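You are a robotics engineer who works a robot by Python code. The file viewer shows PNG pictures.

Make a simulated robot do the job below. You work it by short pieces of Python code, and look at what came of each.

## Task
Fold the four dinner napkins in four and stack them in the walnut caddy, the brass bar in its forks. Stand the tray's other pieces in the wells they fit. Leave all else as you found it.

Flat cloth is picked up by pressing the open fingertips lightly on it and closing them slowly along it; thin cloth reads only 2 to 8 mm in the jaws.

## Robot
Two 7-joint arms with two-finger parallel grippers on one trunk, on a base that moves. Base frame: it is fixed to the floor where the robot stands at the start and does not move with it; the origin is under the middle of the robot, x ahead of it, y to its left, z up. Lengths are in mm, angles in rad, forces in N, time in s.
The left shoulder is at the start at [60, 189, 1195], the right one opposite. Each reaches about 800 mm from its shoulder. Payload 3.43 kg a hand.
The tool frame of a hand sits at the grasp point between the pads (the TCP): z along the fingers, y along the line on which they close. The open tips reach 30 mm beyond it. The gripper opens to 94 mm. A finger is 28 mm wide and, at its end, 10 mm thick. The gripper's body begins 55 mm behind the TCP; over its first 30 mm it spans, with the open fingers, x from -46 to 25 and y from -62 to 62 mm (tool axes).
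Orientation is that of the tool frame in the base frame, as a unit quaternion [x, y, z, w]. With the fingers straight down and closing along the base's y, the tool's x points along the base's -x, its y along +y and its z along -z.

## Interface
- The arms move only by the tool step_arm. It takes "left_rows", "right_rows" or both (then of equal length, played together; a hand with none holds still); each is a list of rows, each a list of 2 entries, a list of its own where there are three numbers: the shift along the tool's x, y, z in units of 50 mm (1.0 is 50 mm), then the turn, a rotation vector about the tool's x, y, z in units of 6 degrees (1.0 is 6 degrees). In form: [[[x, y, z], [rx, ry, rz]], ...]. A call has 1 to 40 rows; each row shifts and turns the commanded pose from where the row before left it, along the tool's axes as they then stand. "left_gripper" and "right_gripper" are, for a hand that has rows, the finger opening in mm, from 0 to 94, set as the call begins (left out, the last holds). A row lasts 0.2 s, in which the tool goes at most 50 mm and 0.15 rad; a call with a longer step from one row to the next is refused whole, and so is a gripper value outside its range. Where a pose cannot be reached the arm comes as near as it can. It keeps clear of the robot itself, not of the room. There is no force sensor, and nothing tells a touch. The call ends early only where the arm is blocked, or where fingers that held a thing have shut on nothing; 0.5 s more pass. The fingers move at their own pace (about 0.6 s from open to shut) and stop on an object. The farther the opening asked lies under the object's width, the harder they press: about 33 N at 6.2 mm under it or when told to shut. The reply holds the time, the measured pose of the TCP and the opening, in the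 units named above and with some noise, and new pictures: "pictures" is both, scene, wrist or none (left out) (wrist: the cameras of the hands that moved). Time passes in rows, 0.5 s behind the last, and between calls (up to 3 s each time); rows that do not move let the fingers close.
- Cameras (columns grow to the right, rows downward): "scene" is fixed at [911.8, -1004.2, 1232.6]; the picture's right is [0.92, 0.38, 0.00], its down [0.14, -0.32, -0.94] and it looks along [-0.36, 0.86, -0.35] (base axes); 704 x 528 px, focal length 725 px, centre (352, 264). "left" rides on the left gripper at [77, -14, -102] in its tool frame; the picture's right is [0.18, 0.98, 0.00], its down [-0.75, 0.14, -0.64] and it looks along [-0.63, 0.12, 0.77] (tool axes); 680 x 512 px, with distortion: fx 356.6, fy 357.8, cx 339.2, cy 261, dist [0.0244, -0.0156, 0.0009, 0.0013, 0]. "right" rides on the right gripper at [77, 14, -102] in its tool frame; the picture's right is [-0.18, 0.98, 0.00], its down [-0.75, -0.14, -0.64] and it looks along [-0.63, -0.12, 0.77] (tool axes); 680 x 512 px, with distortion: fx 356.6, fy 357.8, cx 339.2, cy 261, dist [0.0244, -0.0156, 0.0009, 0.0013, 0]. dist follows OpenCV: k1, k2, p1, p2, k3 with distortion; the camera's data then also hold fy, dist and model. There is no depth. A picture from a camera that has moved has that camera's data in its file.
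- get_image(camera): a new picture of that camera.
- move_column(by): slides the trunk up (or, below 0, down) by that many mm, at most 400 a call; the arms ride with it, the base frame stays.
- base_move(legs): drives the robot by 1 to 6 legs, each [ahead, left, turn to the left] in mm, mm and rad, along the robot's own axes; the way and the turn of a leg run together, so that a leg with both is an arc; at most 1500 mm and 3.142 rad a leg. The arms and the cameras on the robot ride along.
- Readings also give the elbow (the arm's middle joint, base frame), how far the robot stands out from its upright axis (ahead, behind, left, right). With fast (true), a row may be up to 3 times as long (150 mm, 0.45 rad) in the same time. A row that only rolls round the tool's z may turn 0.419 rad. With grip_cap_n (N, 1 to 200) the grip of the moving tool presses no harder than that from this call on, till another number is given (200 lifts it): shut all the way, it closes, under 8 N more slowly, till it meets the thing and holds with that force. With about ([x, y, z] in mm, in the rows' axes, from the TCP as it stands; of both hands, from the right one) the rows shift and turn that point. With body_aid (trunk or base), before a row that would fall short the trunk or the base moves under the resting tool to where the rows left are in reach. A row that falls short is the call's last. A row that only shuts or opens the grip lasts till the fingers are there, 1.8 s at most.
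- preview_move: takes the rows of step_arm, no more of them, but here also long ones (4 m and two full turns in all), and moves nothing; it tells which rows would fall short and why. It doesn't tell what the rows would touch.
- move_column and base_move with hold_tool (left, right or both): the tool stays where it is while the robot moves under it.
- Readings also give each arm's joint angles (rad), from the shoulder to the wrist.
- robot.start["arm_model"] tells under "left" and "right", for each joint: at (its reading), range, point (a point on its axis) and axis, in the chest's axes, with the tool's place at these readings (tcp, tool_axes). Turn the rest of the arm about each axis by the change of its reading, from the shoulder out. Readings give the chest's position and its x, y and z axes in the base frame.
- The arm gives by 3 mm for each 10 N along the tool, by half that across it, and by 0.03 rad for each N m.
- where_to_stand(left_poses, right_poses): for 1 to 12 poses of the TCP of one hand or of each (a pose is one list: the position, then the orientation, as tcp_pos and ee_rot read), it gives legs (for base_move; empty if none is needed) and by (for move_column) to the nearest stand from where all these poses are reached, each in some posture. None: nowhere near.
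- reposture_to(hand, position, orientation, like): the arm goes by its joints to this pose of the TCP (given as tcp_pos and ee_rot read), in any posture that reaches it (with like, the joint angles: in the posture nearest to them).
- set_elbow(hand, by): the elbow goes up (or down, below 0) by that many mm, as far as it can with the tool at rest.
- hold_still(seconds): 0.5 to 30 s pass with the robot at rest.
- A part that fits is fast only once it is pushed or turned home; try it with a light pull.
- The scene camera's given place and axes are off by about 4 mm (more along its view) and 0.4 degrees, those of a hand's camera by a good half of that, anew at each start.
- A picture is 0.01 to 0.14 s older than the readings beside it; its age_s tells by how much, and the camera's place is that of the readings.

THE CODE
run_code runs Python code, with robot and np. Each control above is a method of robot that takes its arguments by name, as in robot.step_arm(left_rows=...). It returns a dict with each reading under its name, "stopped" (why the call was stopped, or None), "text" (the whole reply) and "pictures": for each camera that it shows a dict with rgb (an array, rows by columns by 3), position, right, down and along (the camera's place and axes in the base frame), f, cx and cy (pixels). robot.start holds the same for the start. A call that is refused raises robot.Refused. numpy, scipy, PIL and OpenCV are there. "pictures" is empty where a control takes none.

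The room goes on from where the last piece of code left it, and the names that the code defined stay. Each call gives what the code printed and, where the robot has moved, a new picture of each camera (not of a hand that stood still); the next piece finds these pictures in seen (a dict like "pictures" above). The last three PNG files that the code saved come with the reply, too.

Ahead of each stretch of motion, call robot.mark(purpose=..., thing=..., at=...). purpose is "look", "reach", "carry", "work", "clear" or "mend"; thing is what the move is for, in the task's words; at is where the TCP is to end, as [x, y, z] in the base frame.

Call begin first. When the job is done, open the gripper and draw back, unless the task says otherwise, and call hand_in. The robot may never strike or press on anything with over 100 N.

Request:
begin()

```text
The code runs in /workdir/runs/start0.
clock: 0.0
left_tcp_pos: [463.3, 166.4, 936.3]
left_ee_rot: [-0.002, 1.0, 0.003, 0.003]
left_grip_width: 94.0
left_joint angles: [-0.058, 0.637, 0.424, 1.621, -0.01, 0.452, 0.072]
left_elbow: [309.9, 174.0, 1370.0]
right_tcp_pos: [347.3, -222.4, 998.5]
right_ee_rot: [0.004, 1.0, -0.002, -0.002]
right_grip_width: 94.0
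right_joint angles: [0.113, 0.309, 0.344, 2.178, -0.01, 0.312, -0.096]
right_elbow: [231.1, -208.0, 1450.9]
trunk travel left (down, up): [-767.0, 223.0]
robot x, y, heading: [3.5, -0.9, 0.004]
stands out: [510.0, 230.0, 260.0, 280.0]
chest position: [2.0, -0.4, 1194.5]
chest axes: [[1.0, 0.0, -0.0017], [0.0, 1.0, 0.0002], [0.0017, -0.0002, 1.0]]
at 0 s; pictures: scene, right, left
```

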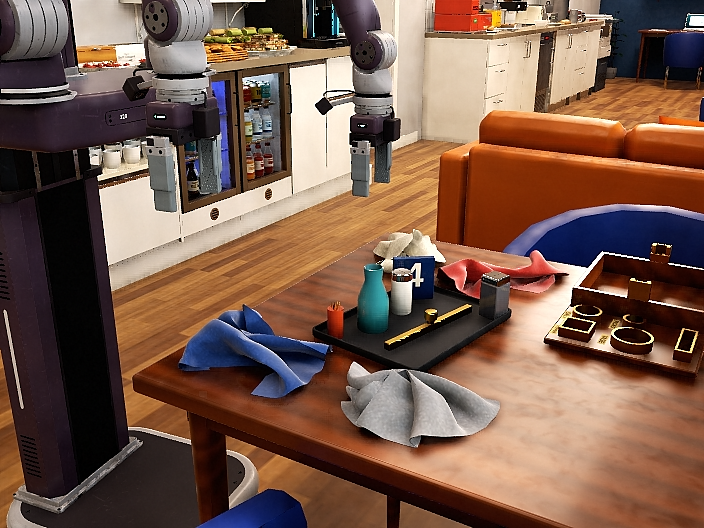

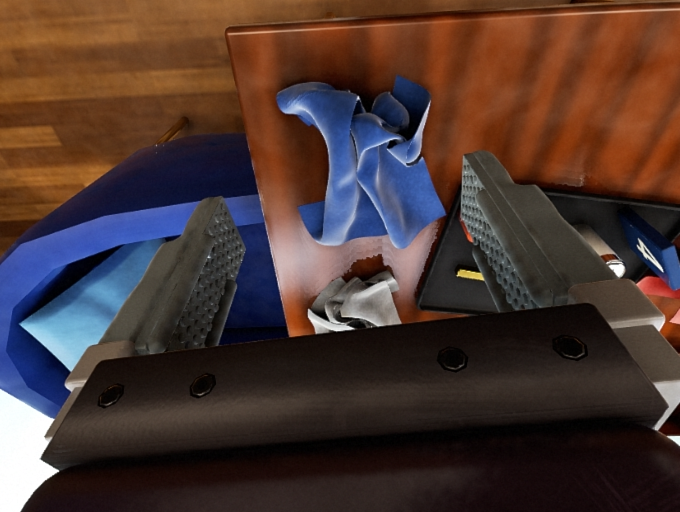

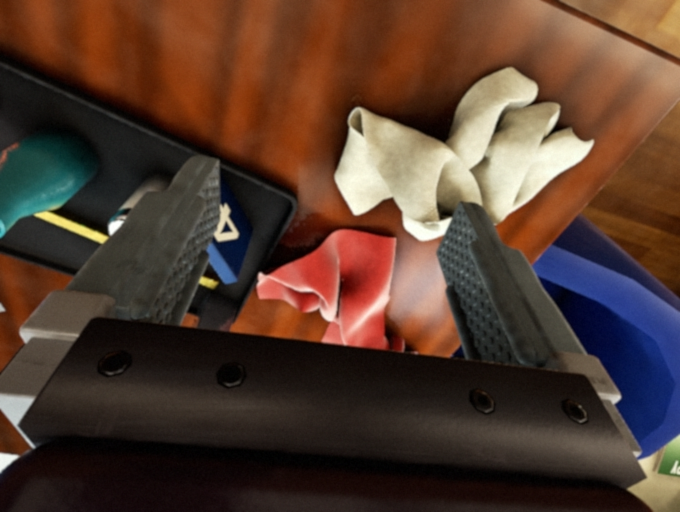

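```python
import numpy as np, cv2, json
from PIL import Image
s=robot.start
print(s.keys())
for k,v in s.items():
    if k not in('pictures','text'): print(k, v)
for c,p in s['pictures'].items():
    print(c,{k:(v if k!='rgb' else v.shape) for k,v in p.items()})
im=s['pictures']['scene']['rgb']
Image.fromarray(im[200:480,150:704]).resize((554*3,280*3),Image.LANCZOS).save('a.png')
Image.fromarray(im[220:400,520:704]).resize((184*6,180*6),Image.LANCZOS).save('b.png')
Image.fromarray(im[220:400,300:530]).resize((230*6,180*6),Image.LANCZOS).save('c.png')
```

```text
dict_keys(['stopped', 'text', 'clock', 'left_tcp_pos', 'left_ee_rot', 'left_grip_width', 'left_joint angles', 'left_elbow', 'right_tcp_pos', 'right_ee_rot', 'right_grip_width', 'right_joint angles', 'right_elbow', 'trunk travel left (down, up)', 'robot x, y, heading', 'stands out', 'chest position', 'chest axes', 'pictures', 'arm_model'])
stopped None
clock 0.0
left_tcp_pos [463.3, 166.4, 936.3]
left_ee_rot [-0.002, 1.0, 0.003, 0.003]
left_grip_width 94.0
left_joint angles [-0.058, 0.637, 0.424, 1.621, -0.01, 0.452, 0.072]
left_elbow [309.9, 174.0, 1370.0]
right_tcp_pos [347.3, -222.4, 998.5]
right_ee_rot [0.004, 1.0, -0.002, -0.002]
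right_grip_width 94.0
right_joint angles [0.113, 0.309, 0.344, 2.178, -0.01, 0.312, -0.096]
right_elbow [231.1, -208.0, 1450.9]
trunk travel left (down, up) [-767.0, 223.0]
robot x, y, heading [3.5, -0.9, 0.004]
stands out [510.0, 230.0, 260.0, 280.0]
chest position [2.0, -0.4, 1194.5]
chest axes [[1.0, 0.0, -0.0017], [0.0, 1.0, 0.0002], [0.0017, -0.0002, 1.0]]
arm_model {'left': {'at': [-0.05812, 0.63774, 0.42429, 1.62106, -0.01065, 0.45187, 0.07086], 'range': [[-2.25147, 2.25147], [-0.31416, 2.70526], [-0.45379, 1.65806], [0.03491, 2.56563], [-2.86234, 2.86234], [-2.00713, 0.95993], [-3.00197, 3.00197]], 'point': [[58.1, 189.0, -99.5], [57.9, 189.1, 0.5], [152.1, 183.6, 128.2], [307.3, 174.6, 175.5], [376.7, 170.5, 113.4], [458.3, 165.8, -51.4], [458.9, 166.1, -121.4]], 'axis': [[-0.0017, 0.0002, 1.0], [0.058, 0.9983, -0.0001], [0.058, 0.9983, -0.0001], [0.058, 0.9983, -0.0001], [-0.4435, 0.0259, 0.8959], [0.0675, 0.9977, 0.0046], [-0.0088, -0.0041, 1.0]], 'slides': [False, False, False, False, False, False, False], 'tcp': [460.1, 166.6, -256.4], 'tool_axes': [[-1.0, -0.0033, -0.0088], [-0.0033, 1.0, 0.004], [0.0088, 0.0041, -1.0]]}, 'right': {'at': [0.11414, 0.3091, 0.34348, 2.17835, -0.00995, 0.31276, -0.09529], 'range': [[-2.25147, 2.25147], [-0.31416, 2.70526], [-0.45379, 1.65806], [0.03491, 2.56563], [-2.86234, 2.86234], [-2.00713, 0.95993], [-3.00197, 3.00197]], 'point': [[58.1, -188.6, -99.5], [57.9, -188.6, 0.5], [105.6, -194.1, 151.9], [228.6, -208.2, 257.2], [287.8, -214.9, 185.5], [344.0, -221.4, 10.4], [344.0, -221.6, -59.6]], 'axis': [[0.0017, -0.0002, -1.0], [0.1138, 0.9935, 0.0], [0.1138, 0.9935, 0.0], [0.1138, 0.9935, 0.0], [0.3054, -0.035, -0.9516], [0.1044, 0.9945, -0.0031], [-0.0006, -0.003, -1.0]], 'slides': [False, False, False, False, False, False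, False], 'tcp': [343.9, -222.0, -194.6], 'tool_axes': [[-1.0, 0.0093, 0.0006], [0.0093, 1.0, -0.003], [-0.0006, -0.003, -1.0]]}}
scene {'position': array([  911.8, -1004.2,  1232.6]), 'right': array([0.9231, 0.3846, 0.    ]), 'down': array([ 0.1354, -0.3249, -0.936 ]), 'along': array([-0.36 ,  0.864, -0.352]), 'f': 725.3, 'cx': 352.0, 'cy': 264.0, 'age_s': 0.032, 'rgb': (528, 704, 3)}
right {'position': array([ 271.4, -208.8, 1099.6]), 'right': array([ 0.1915,  0.9815, -0.004 ]), 'down': array([ 0.7554, -0.1449,  0.6391]), 'along': array([ 0.6267, -0.1254, -0.7691]), 'f': 356.6, 'cx': 339.2, 'cy': 261.0, 'fy': 357.8, 'dist': array([ 0.0244, -0.0156,  0.0009,  0.0013,  0.    ]), 'model': 'radial', 'age_s': 0.028, 'rgb': (512, 680, 3)}
left {'position': array([ 385.4,  152.4, 1038.3]), 'right': array([-0.1888,  0.982 ,  0.0029]), 'down': array([0.7496, 0.1422, 0.6464]), 'along': array([ 0.6344,  0.1242, -0.763 ]), 'f': 356.6, 'cx': 339.2, 'cy': 261.0, 'fy': 357.8, 'dist': array([ 0.0244, -0.0156,  0.0009,  0.0013,  0.    ]), 'model': 'radial', 'age_s': 0.051, 'rgb': (512, 680, 3)}
at 0 s; pictures: a.png, b.png, c.png
```

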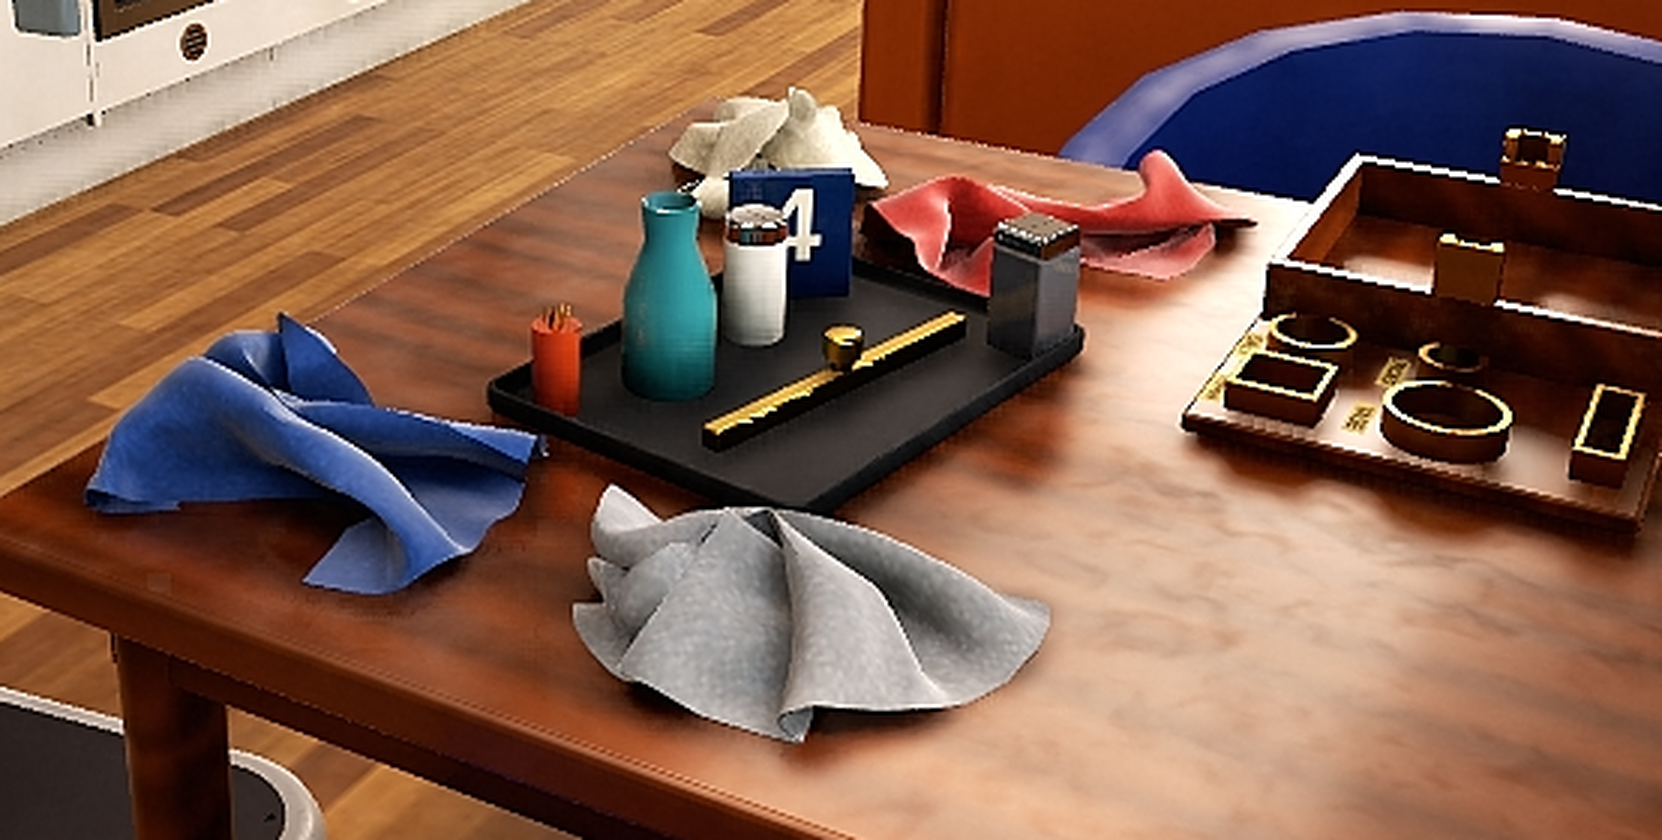

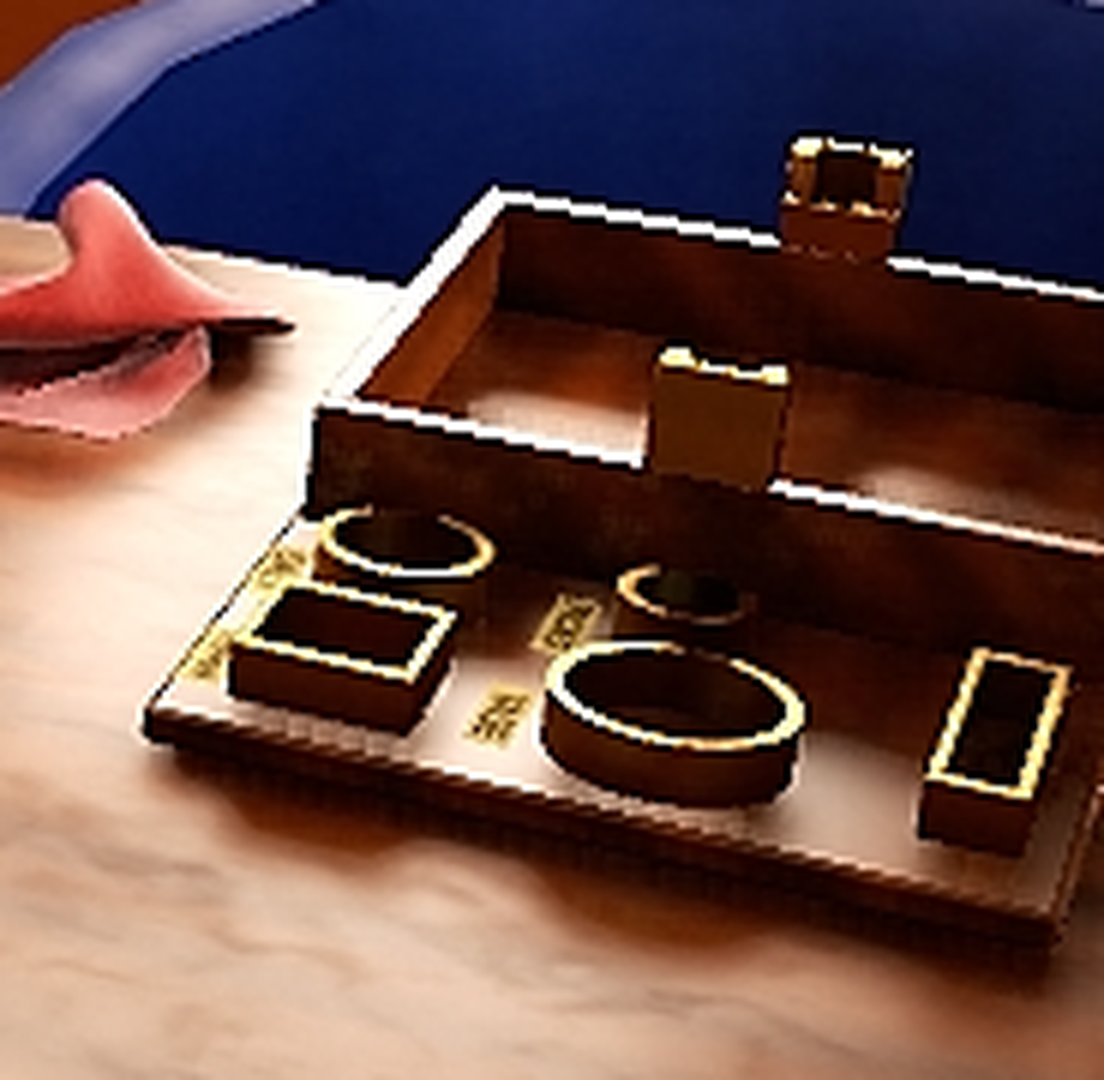

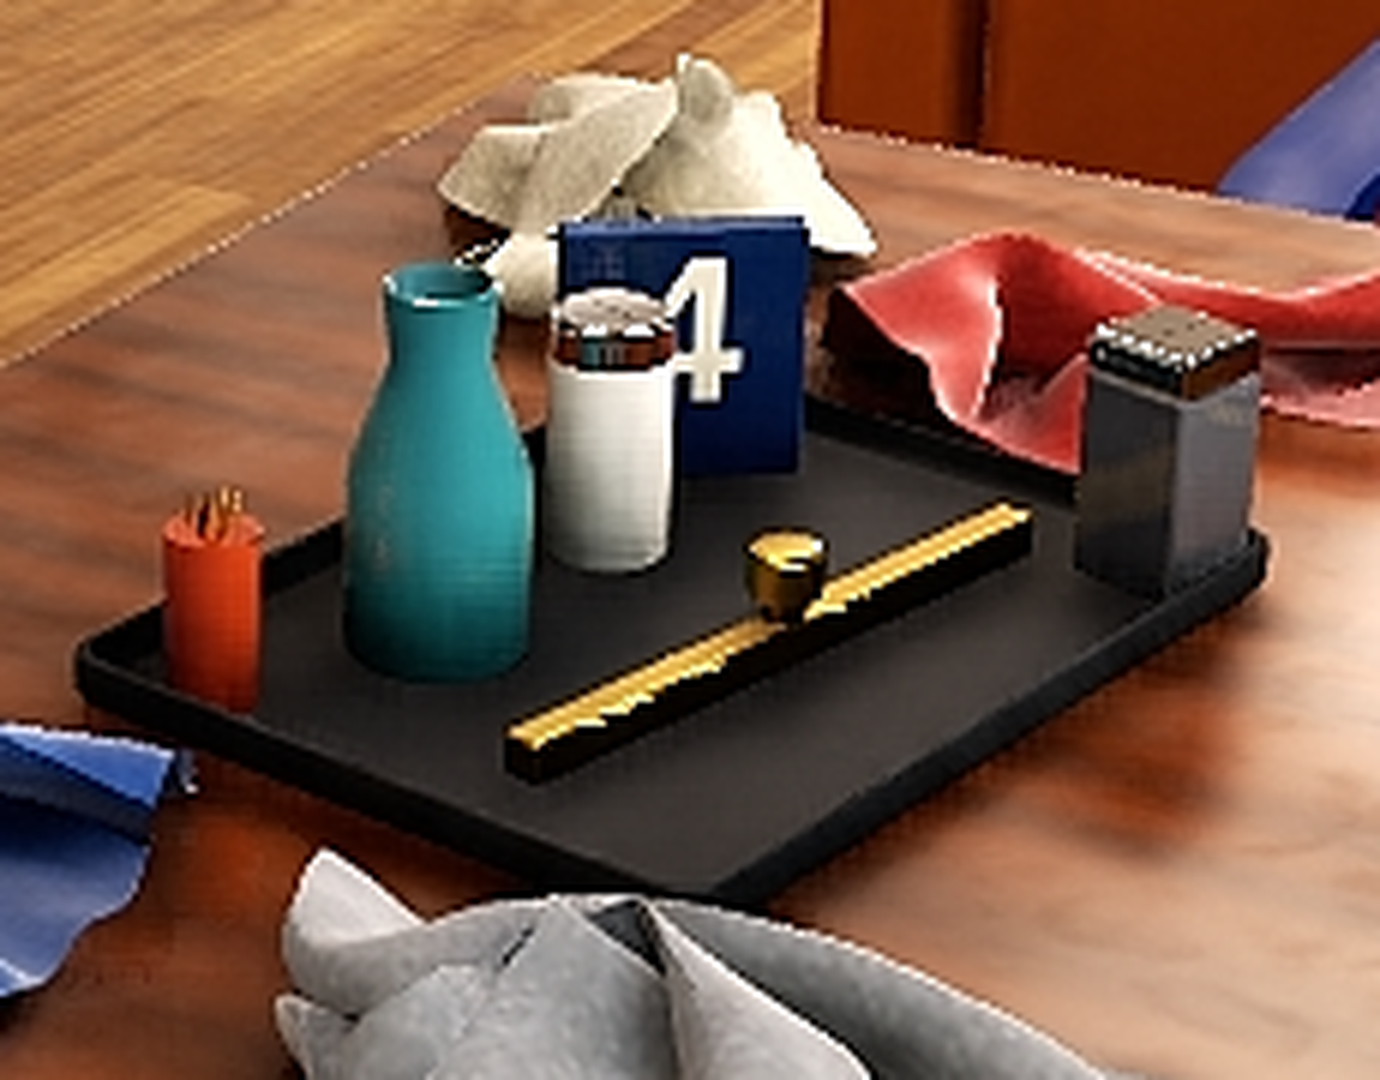

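```python
from scipy.spatial.transform import Rotation as Rot, Slerp
def camK(p): return np.array([[p['f'],0,p['cx']],[0,p.get('fy',p['f']),p['cy']],[0,0,1.]])
def camR(p):
    M=np.array([p['right'],p['down'],p['along']],float)
    U,_,Vt=np.linalg.svd(M); return U@Vt
def camD(p): return np.array(p.get('dist',np.zeros(5)),float)
def ray(p,uv):
    n=cv2.undistortPoints(np.array([[uv]],float),camK(p),camD(p))[0,0]
    d=camR(p).T@np.array([n[0],n[1],1]); return np.array(p['position'],float),d/np.linalg.norm(d)
def onz(p,uv,z):
    o,d=ray(p,uv); return o+d*(z-o[2])/d[2]
def proj(p,X):
    X=np.atleast_2d(np.array(X,float)); R=camR(p)
    Y=(X-np.array(p['position']))@R.T
    uv,_=cv2.projectPoints(Y,np.zeros(3),np.zeros(3),camK(p),camD(p)); return uv[:,0]
def tri(*obs):
    A=np.zeros((3,3));b=np.zeros(3);rs=[]
    for p,uv in obs:
        o,d=ray(p,uv);M=np.eye(3)-np.outer(d,d);A+=M;b+=M@o;rs.append((o,M))
    X=np.linalg.solve(A,b); return X.round(1),[round(float(np.linalg.norm(M@(X-o))),1) for o,M in rs]
def crop(p,x0,y0,x1,y1,k,name,gamma=1.0,step=20):
    im=p['rgb'] if isinstance(p,dict) else p
    c=im[y0:y1,x0:x1]
    if gamma!=1: c=(255*(c/255.)**gamma).astype(np.uint8)
    c=cv2.resize(c,None,fx=k,fy=k,interpolation=cv2.INTER_CUBIC)
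    for x in range((x0//step+1)*step,x1,step):
        X=int((x-x0+.5)*k); cv2.line(c,(X,0),(X,8),(0,255,0),1); cv2.putText(c,str(x),(X-12,20),0,0.4,(0,255,0),1)
        for y in range((y0//step+1)*step,y1,step):
            cv2.circle(c,(X,int((y-y0+.5)*k)),1,(0,255,0),-1)
    for y in range((y0//step+1)*step,y1,step):
        Y=int((y-y0+.5)*k); cv2.line(c,(0,Y),(8,Y),(0,255,0),1); cv2.putText(c,str(y),(10,Y+4),0,0.4,(0,255,0),1)
    Image.fromarray(c).save(name)
def ortho(p,z,xr,yr,k,name=None,gamma=1.0,grid=50,ret=False):
    # top view: up=+x, left=+y
    xs=np.arange(xr[1],xr[0],-1/k); ys=np.arange(yr[1],yr[0],-1/k)
    Y,X=np.meshgrid(ys,xs); P=np.stack([X.ravel(),Y.ravel(),np.full(X.size,z)],1)
    R=camR(p); C=(P-np.array(p['position']))@R.T
    x=C[:,0]/C[:,2];y=C[:,1]/C[:,2];r2=x*x+y*y;k1,k2,p1,p2,k3=camD(p)
    f=1+k1*r2+k2*r2*r2
    xd=x*f+2*p1*x*y+p2*(r2+2*x*x);yd=y*f+p1*(r2+2*y*y)+2*p2*x*y
    K=camK(p);u=K[0,0]*xd+K[0,2];v=K[1,1]*yd+K[1,2]
    bad=(C[:,2]<=0)|(r2>2.5);u[bad]=-10
    c=cv2.remap(p['rgb'],u.reshape(X.shape).astype(np.float32),v.reshape(X.shape).astype(np.float32),cv2.INTER_CUBIC)
    if gamma!=1: c=(255*(c/255.)**gamma).astype(np.uint8)
    if grid:
        for gx in range(int(np.ceil(xr[0]/grid))*grid,int(xr[1]),grid):
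            r=int((xr[1]-gx)*k); cv2.putText(c,str(gx),(2,r+4),0,0.4,(0,255,0),1)
            for gy in range(int(np.ceil(yr[0]/grid))*grid,int(yr[1]),grid):
                cv2.drawMarker(c,(int((yr[1]-gy)*k),r),(0,255,0),cv2.MARKER_CROSS,5,1)
        for gy in range(int(np.ceil(yr[0]/grid))*grid,int(yr[1]),grid):
            cv2.putText(c,str(gy),(int((yr[1]-gy)*k)-12,12),0,0.4,(0,255,0),1)
    if name: Image.fromarray(c).save(name)
    if ret: return c
P0=s['pictures']; S0,R0,L0=P0['scene'],P0['right'],P0['left']
print('corner',tri((S0,(133,377)),(R0,(227,29))))
print('bar end',tri((S0,(387,343)),(R0,(457,273))))
print('blue corner',tri((S0,(251,393)),(R0,(299,207))))
print('blue corner',tri((S0,(332,349)),(R0,(446,213))))
crop(R0,200,0,680,360,3,'a.png',0.7)
crop(L0,0,0,680,400,2,'b.png',0.7)
crop(S0,120,210,520,460,4,'c.png',0.7)
```

```text
corner (array([ 296.9, -312. ,  738. ]), [1.3, 1.3])
bar end (array([ 597.7, -120.6,  758.5]), [0.7, 0.7])
blue corner (array([ 473.9, -296.3,  744.3]), [0.9, 0.9])
blue corner (array([ 516.5, -130.5,  738.6]), [0.8, 0.8])
at 0 s; pictures: a.png, b.png, c.png
```

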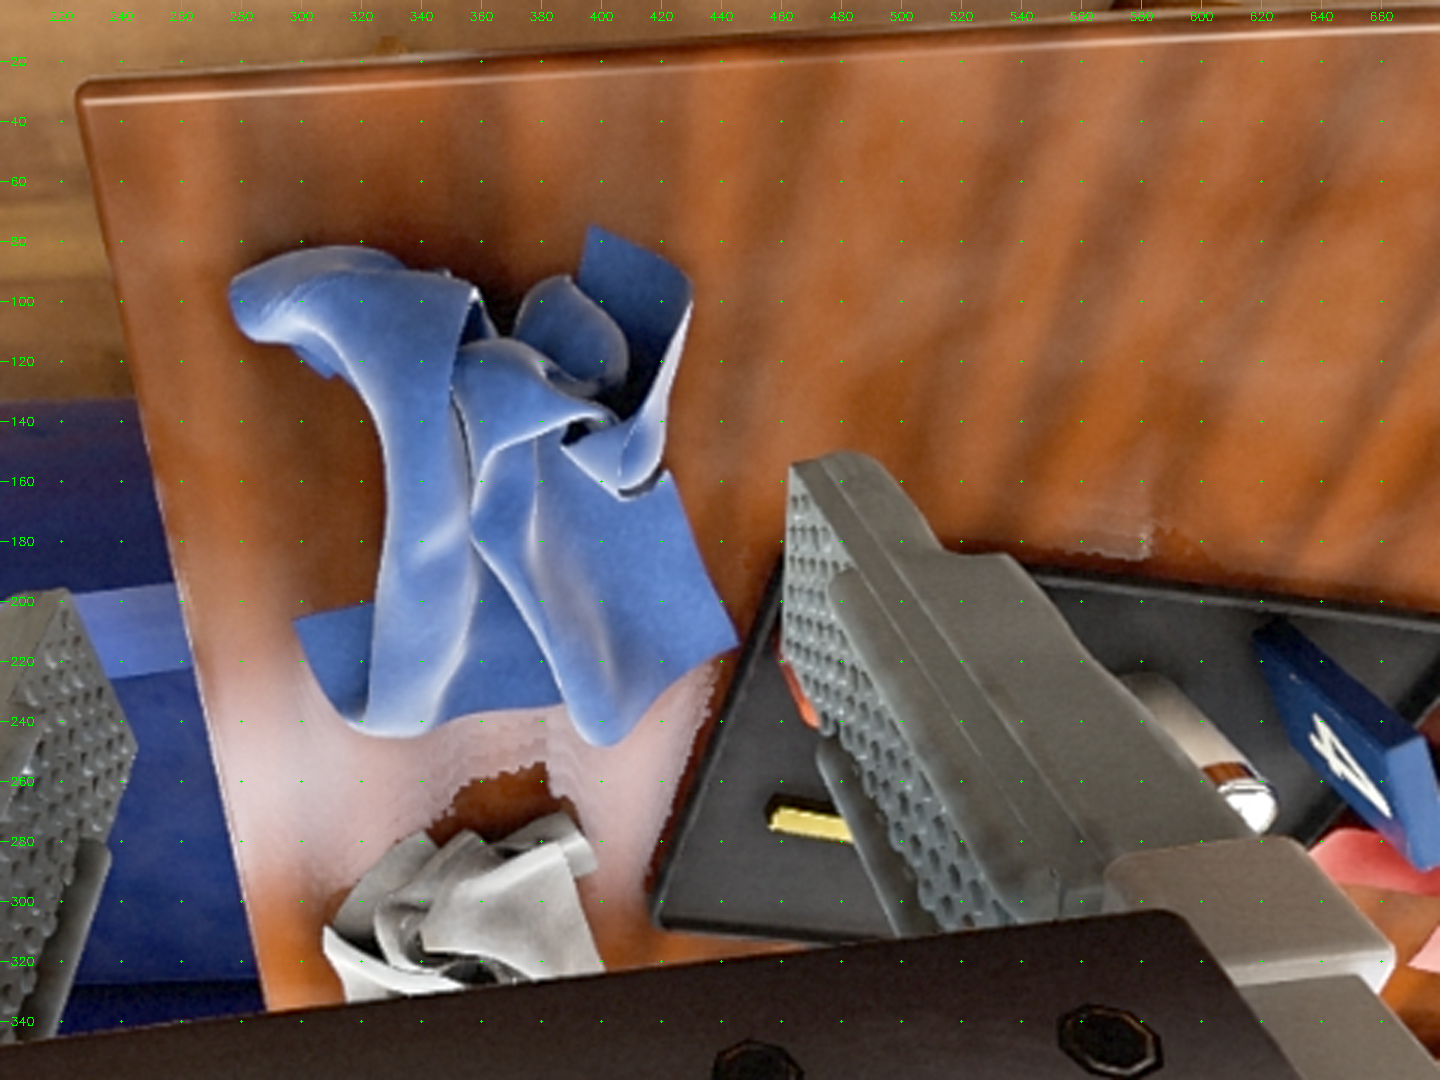

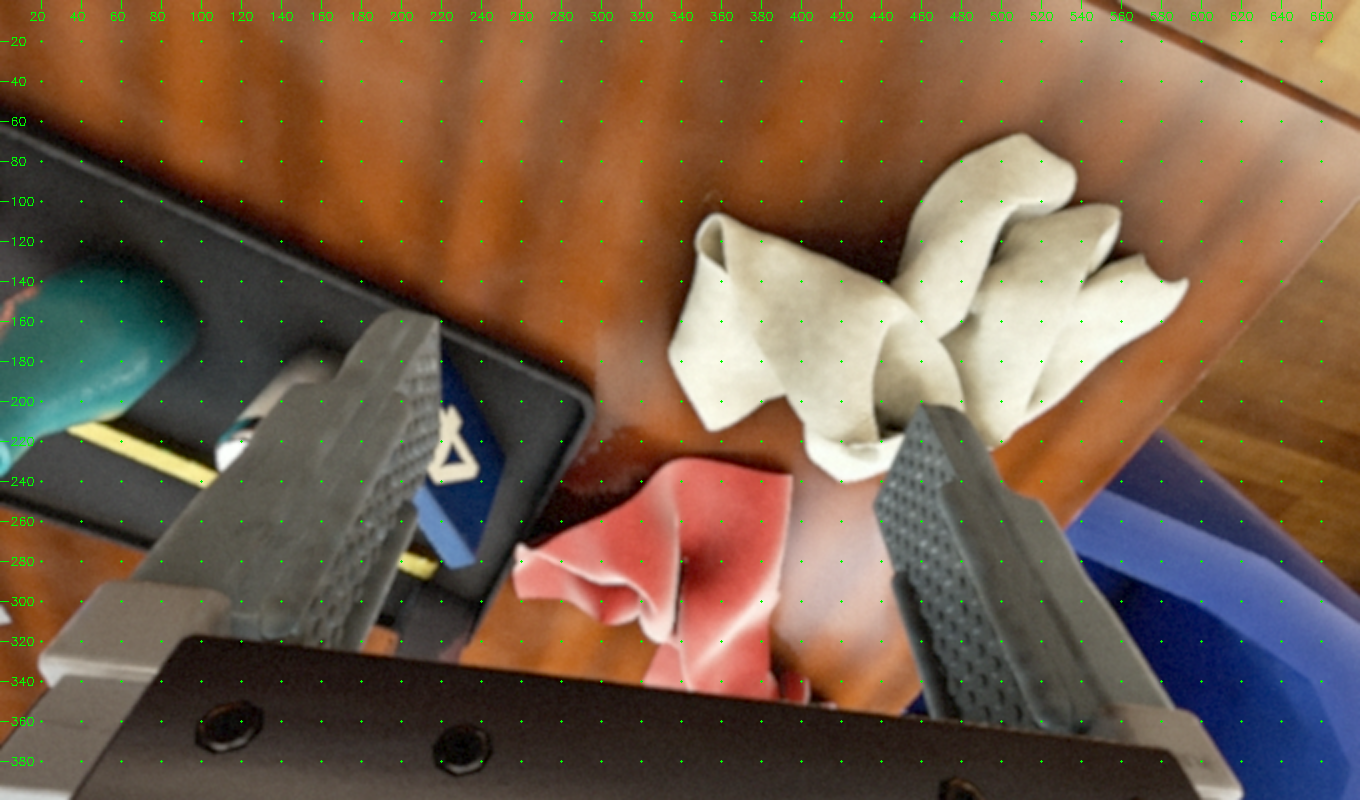

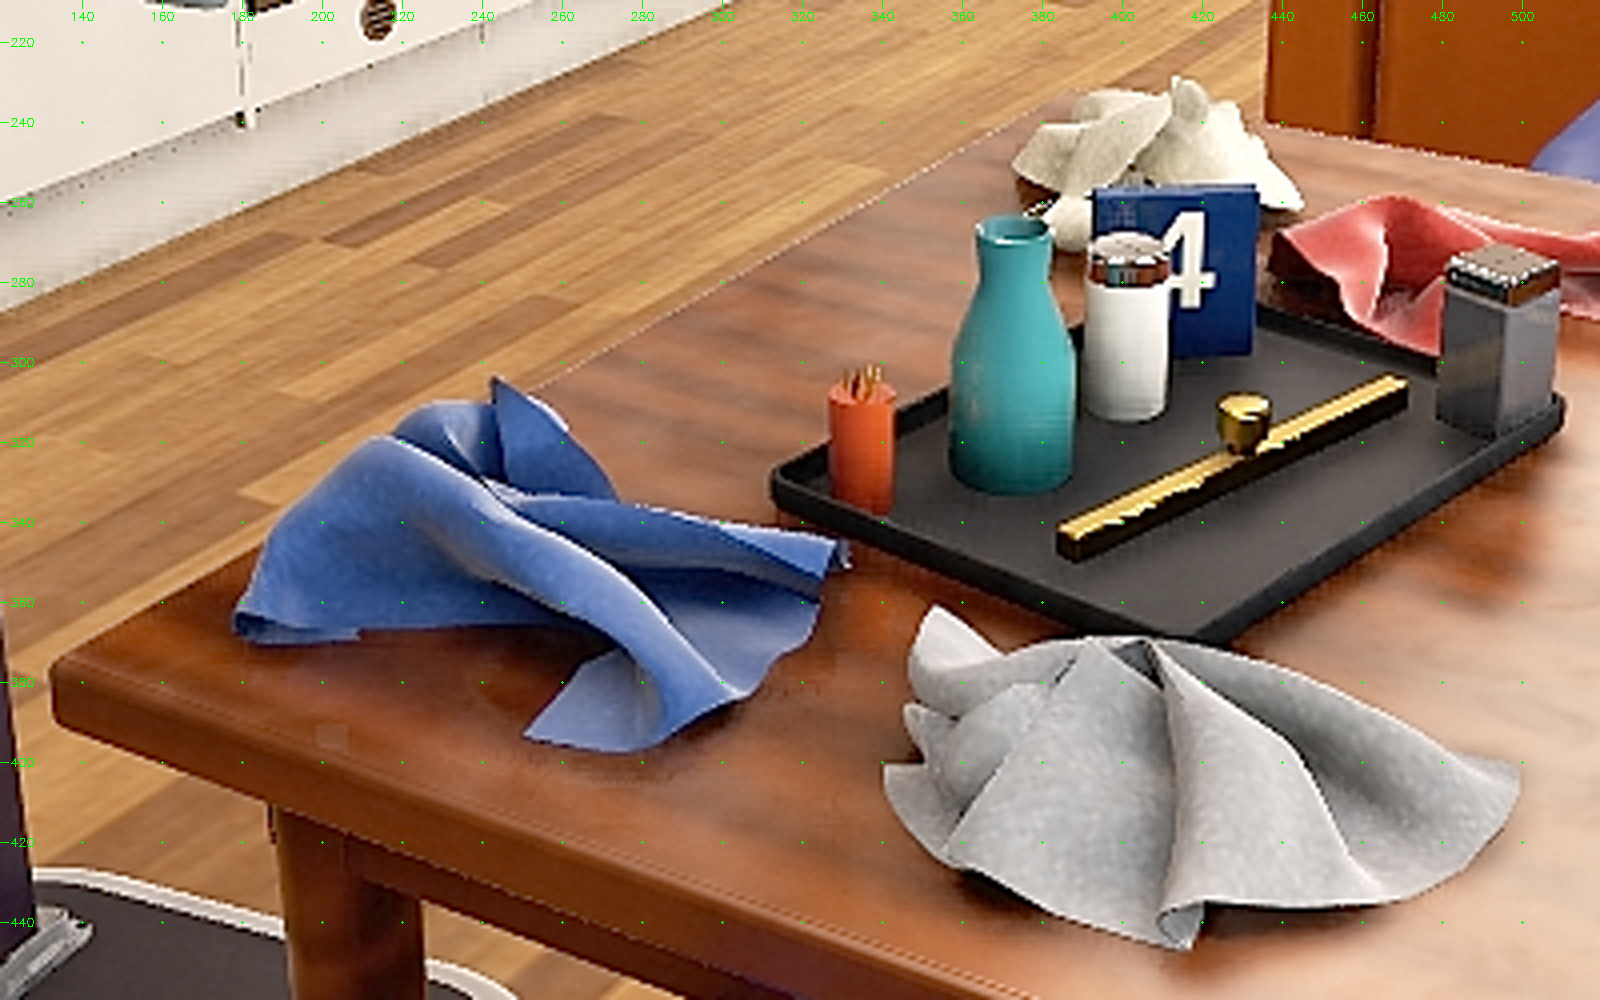

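```python
ortho(S0,740,(200,1250),(-550,650),1.0,'a.png',0.7)
ortho(R0,740,(200,900),(-500,600),1.2,'b.png',0.7)
ortho(L0,740,(200,900),(-500,600),1.2,'c.png',0.7)
```

```text
at 0 s; pictures: a.png, b.png, c.png
```

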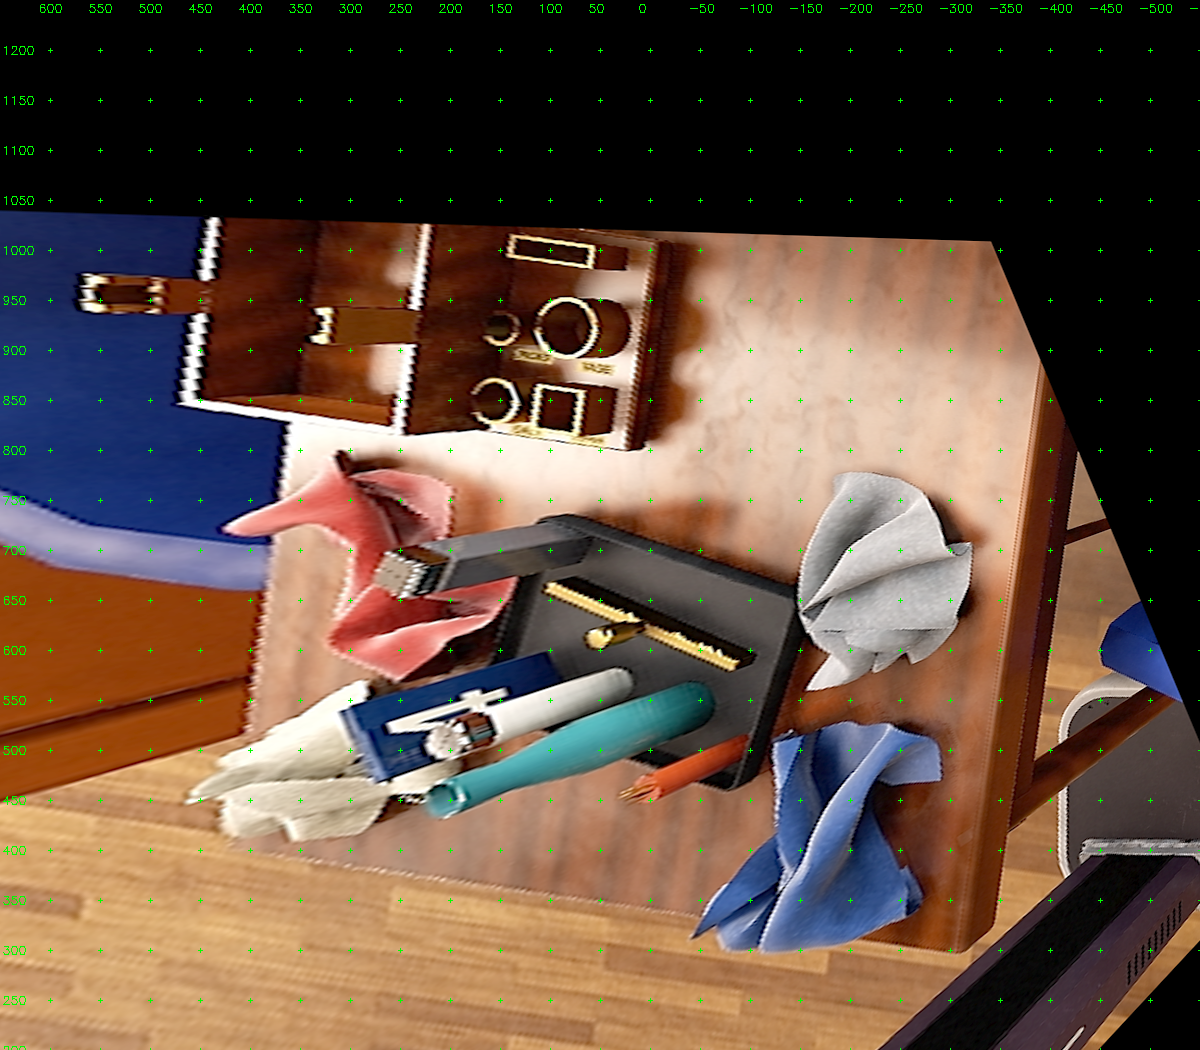

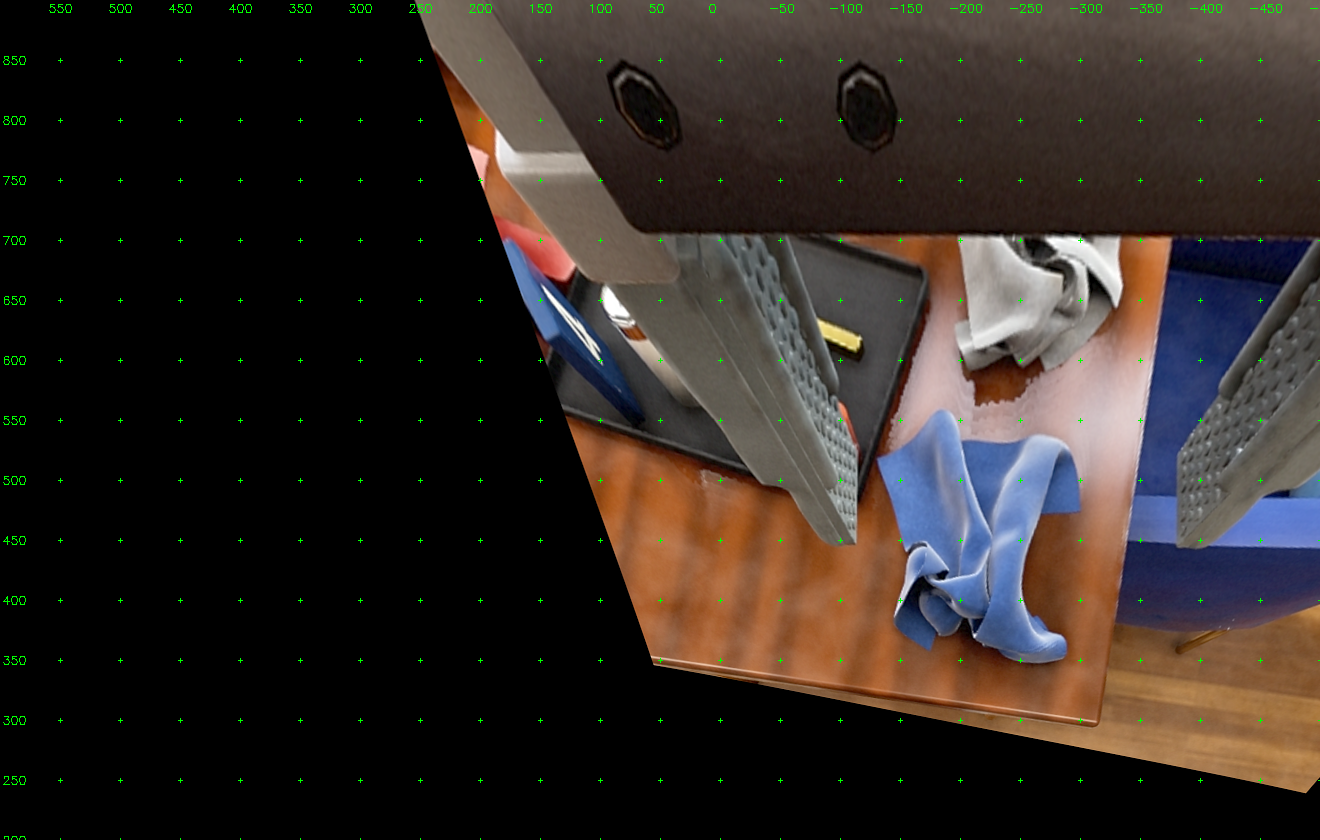

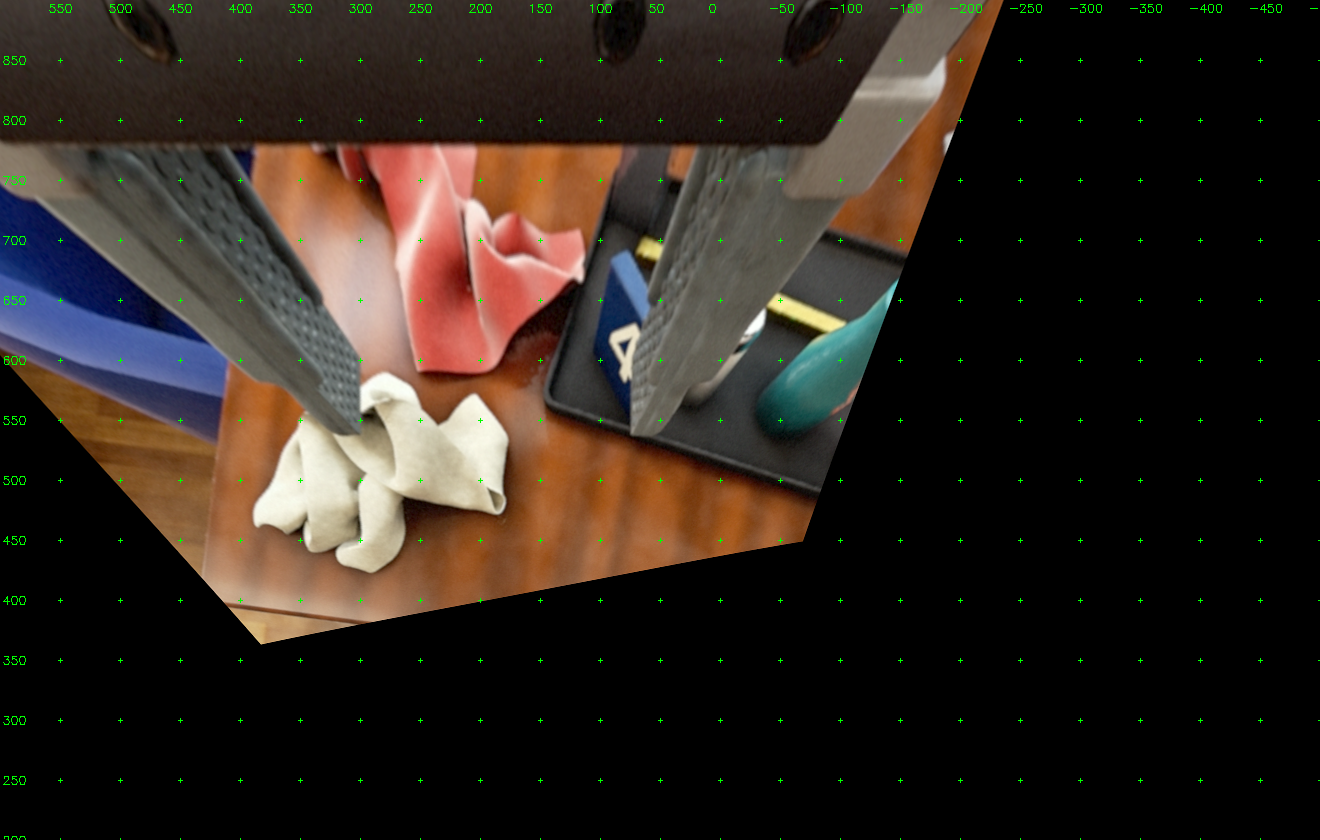

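```python
np.set_printoptions(suppress=True,precision=1,linewidth=150)
for n,uv,z in [('caddy near-right',(544,340),745),('caddy far-right',(696,374),745),('bay nr top',(573,287),790),('bay nl top',(603,251),790),('fork1',(640,281),822),('fork2',(661,244),822)]:
    print(n,onz(S0,uv,z))
for z in (150,200,250,300):
    print(z,[onz(S0,uv,z)[:2] for uv in [(258,478),(245,457),(135,428),(12,512),(142,442),(15,495),(60,510),(235,508)]])
print('leg',[onz(S0,uv,z) for uv in [(190,415),(225,435)] for z in (700,680,660)])
crop(S0,0,380,420,528,3,'a.png',0.5)
crop(S0,0,0,420,260,3,'b.png',0.6)
help(robot.step_arm)
print([a for a in dir(robot) if not a.startswith('_')])
```

```text
caddy near-right [801.9   5.3 745. ]
caddy far-right [1008.9  -19.9  745. ]
bay nr top [825.5 121.7 790. ]
bay nl top [855.1 320.  790. ]
fork1 [922.5 103.9 822. ]
fork2 [949. 301. 822.]
150 [array([154. , 233.7]), array([ 83. , 294.1]), array([-251.3,  293.2]), array([-290.6,  -81.8]), array([-193.7,  248.1]), array([-330.1,  -35.3]), array([-197.1,  -35.6]), array([159.6, 120.3])]
200 [array([189. , 176.6]), array([121.3, 234.1]), array([-197.6,  233.3]), array([-235.1, -124.4]), array([-142.7,  190.3]), array([-272.7,  -80.1]), array([-145.8,  -80.3]), array([194.3,  68.3])]
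250 [array([224. , 119.4]), array([159.6, 174.2]), array([-143.9,  173.4]), array([-179.5, -167. ]), array([-91.6, 132.5]), array([-215.4, -124.8]), array([ -94.6, -125.1]), array([229.1,  16.4])]
300 [array([259. ,  62.2]), array([197.8, 114.2]), array([-90.1, 113.4]), array([-124. , -209.6]), array([-40.6,  74.6]), array([-158. , -169.6]), array([ -43.4, -169.8]), array([263.8, -35.5])]
leg [array([ 387.9, -312.3,  700. ]), array([ 368.2, -286.3,  680. ]), array([ 348.5, -260.3,  660. ]), array([ 456.4, -334.5,  700. ]), array([ 439.3, -309.4,  680. ]), array([ 422.2, -284.2,  660. ])]
Help on function call in module __main__:

call(**given)

['Refused', 'start']
at 0 s; pictures: a.png, b.png
```

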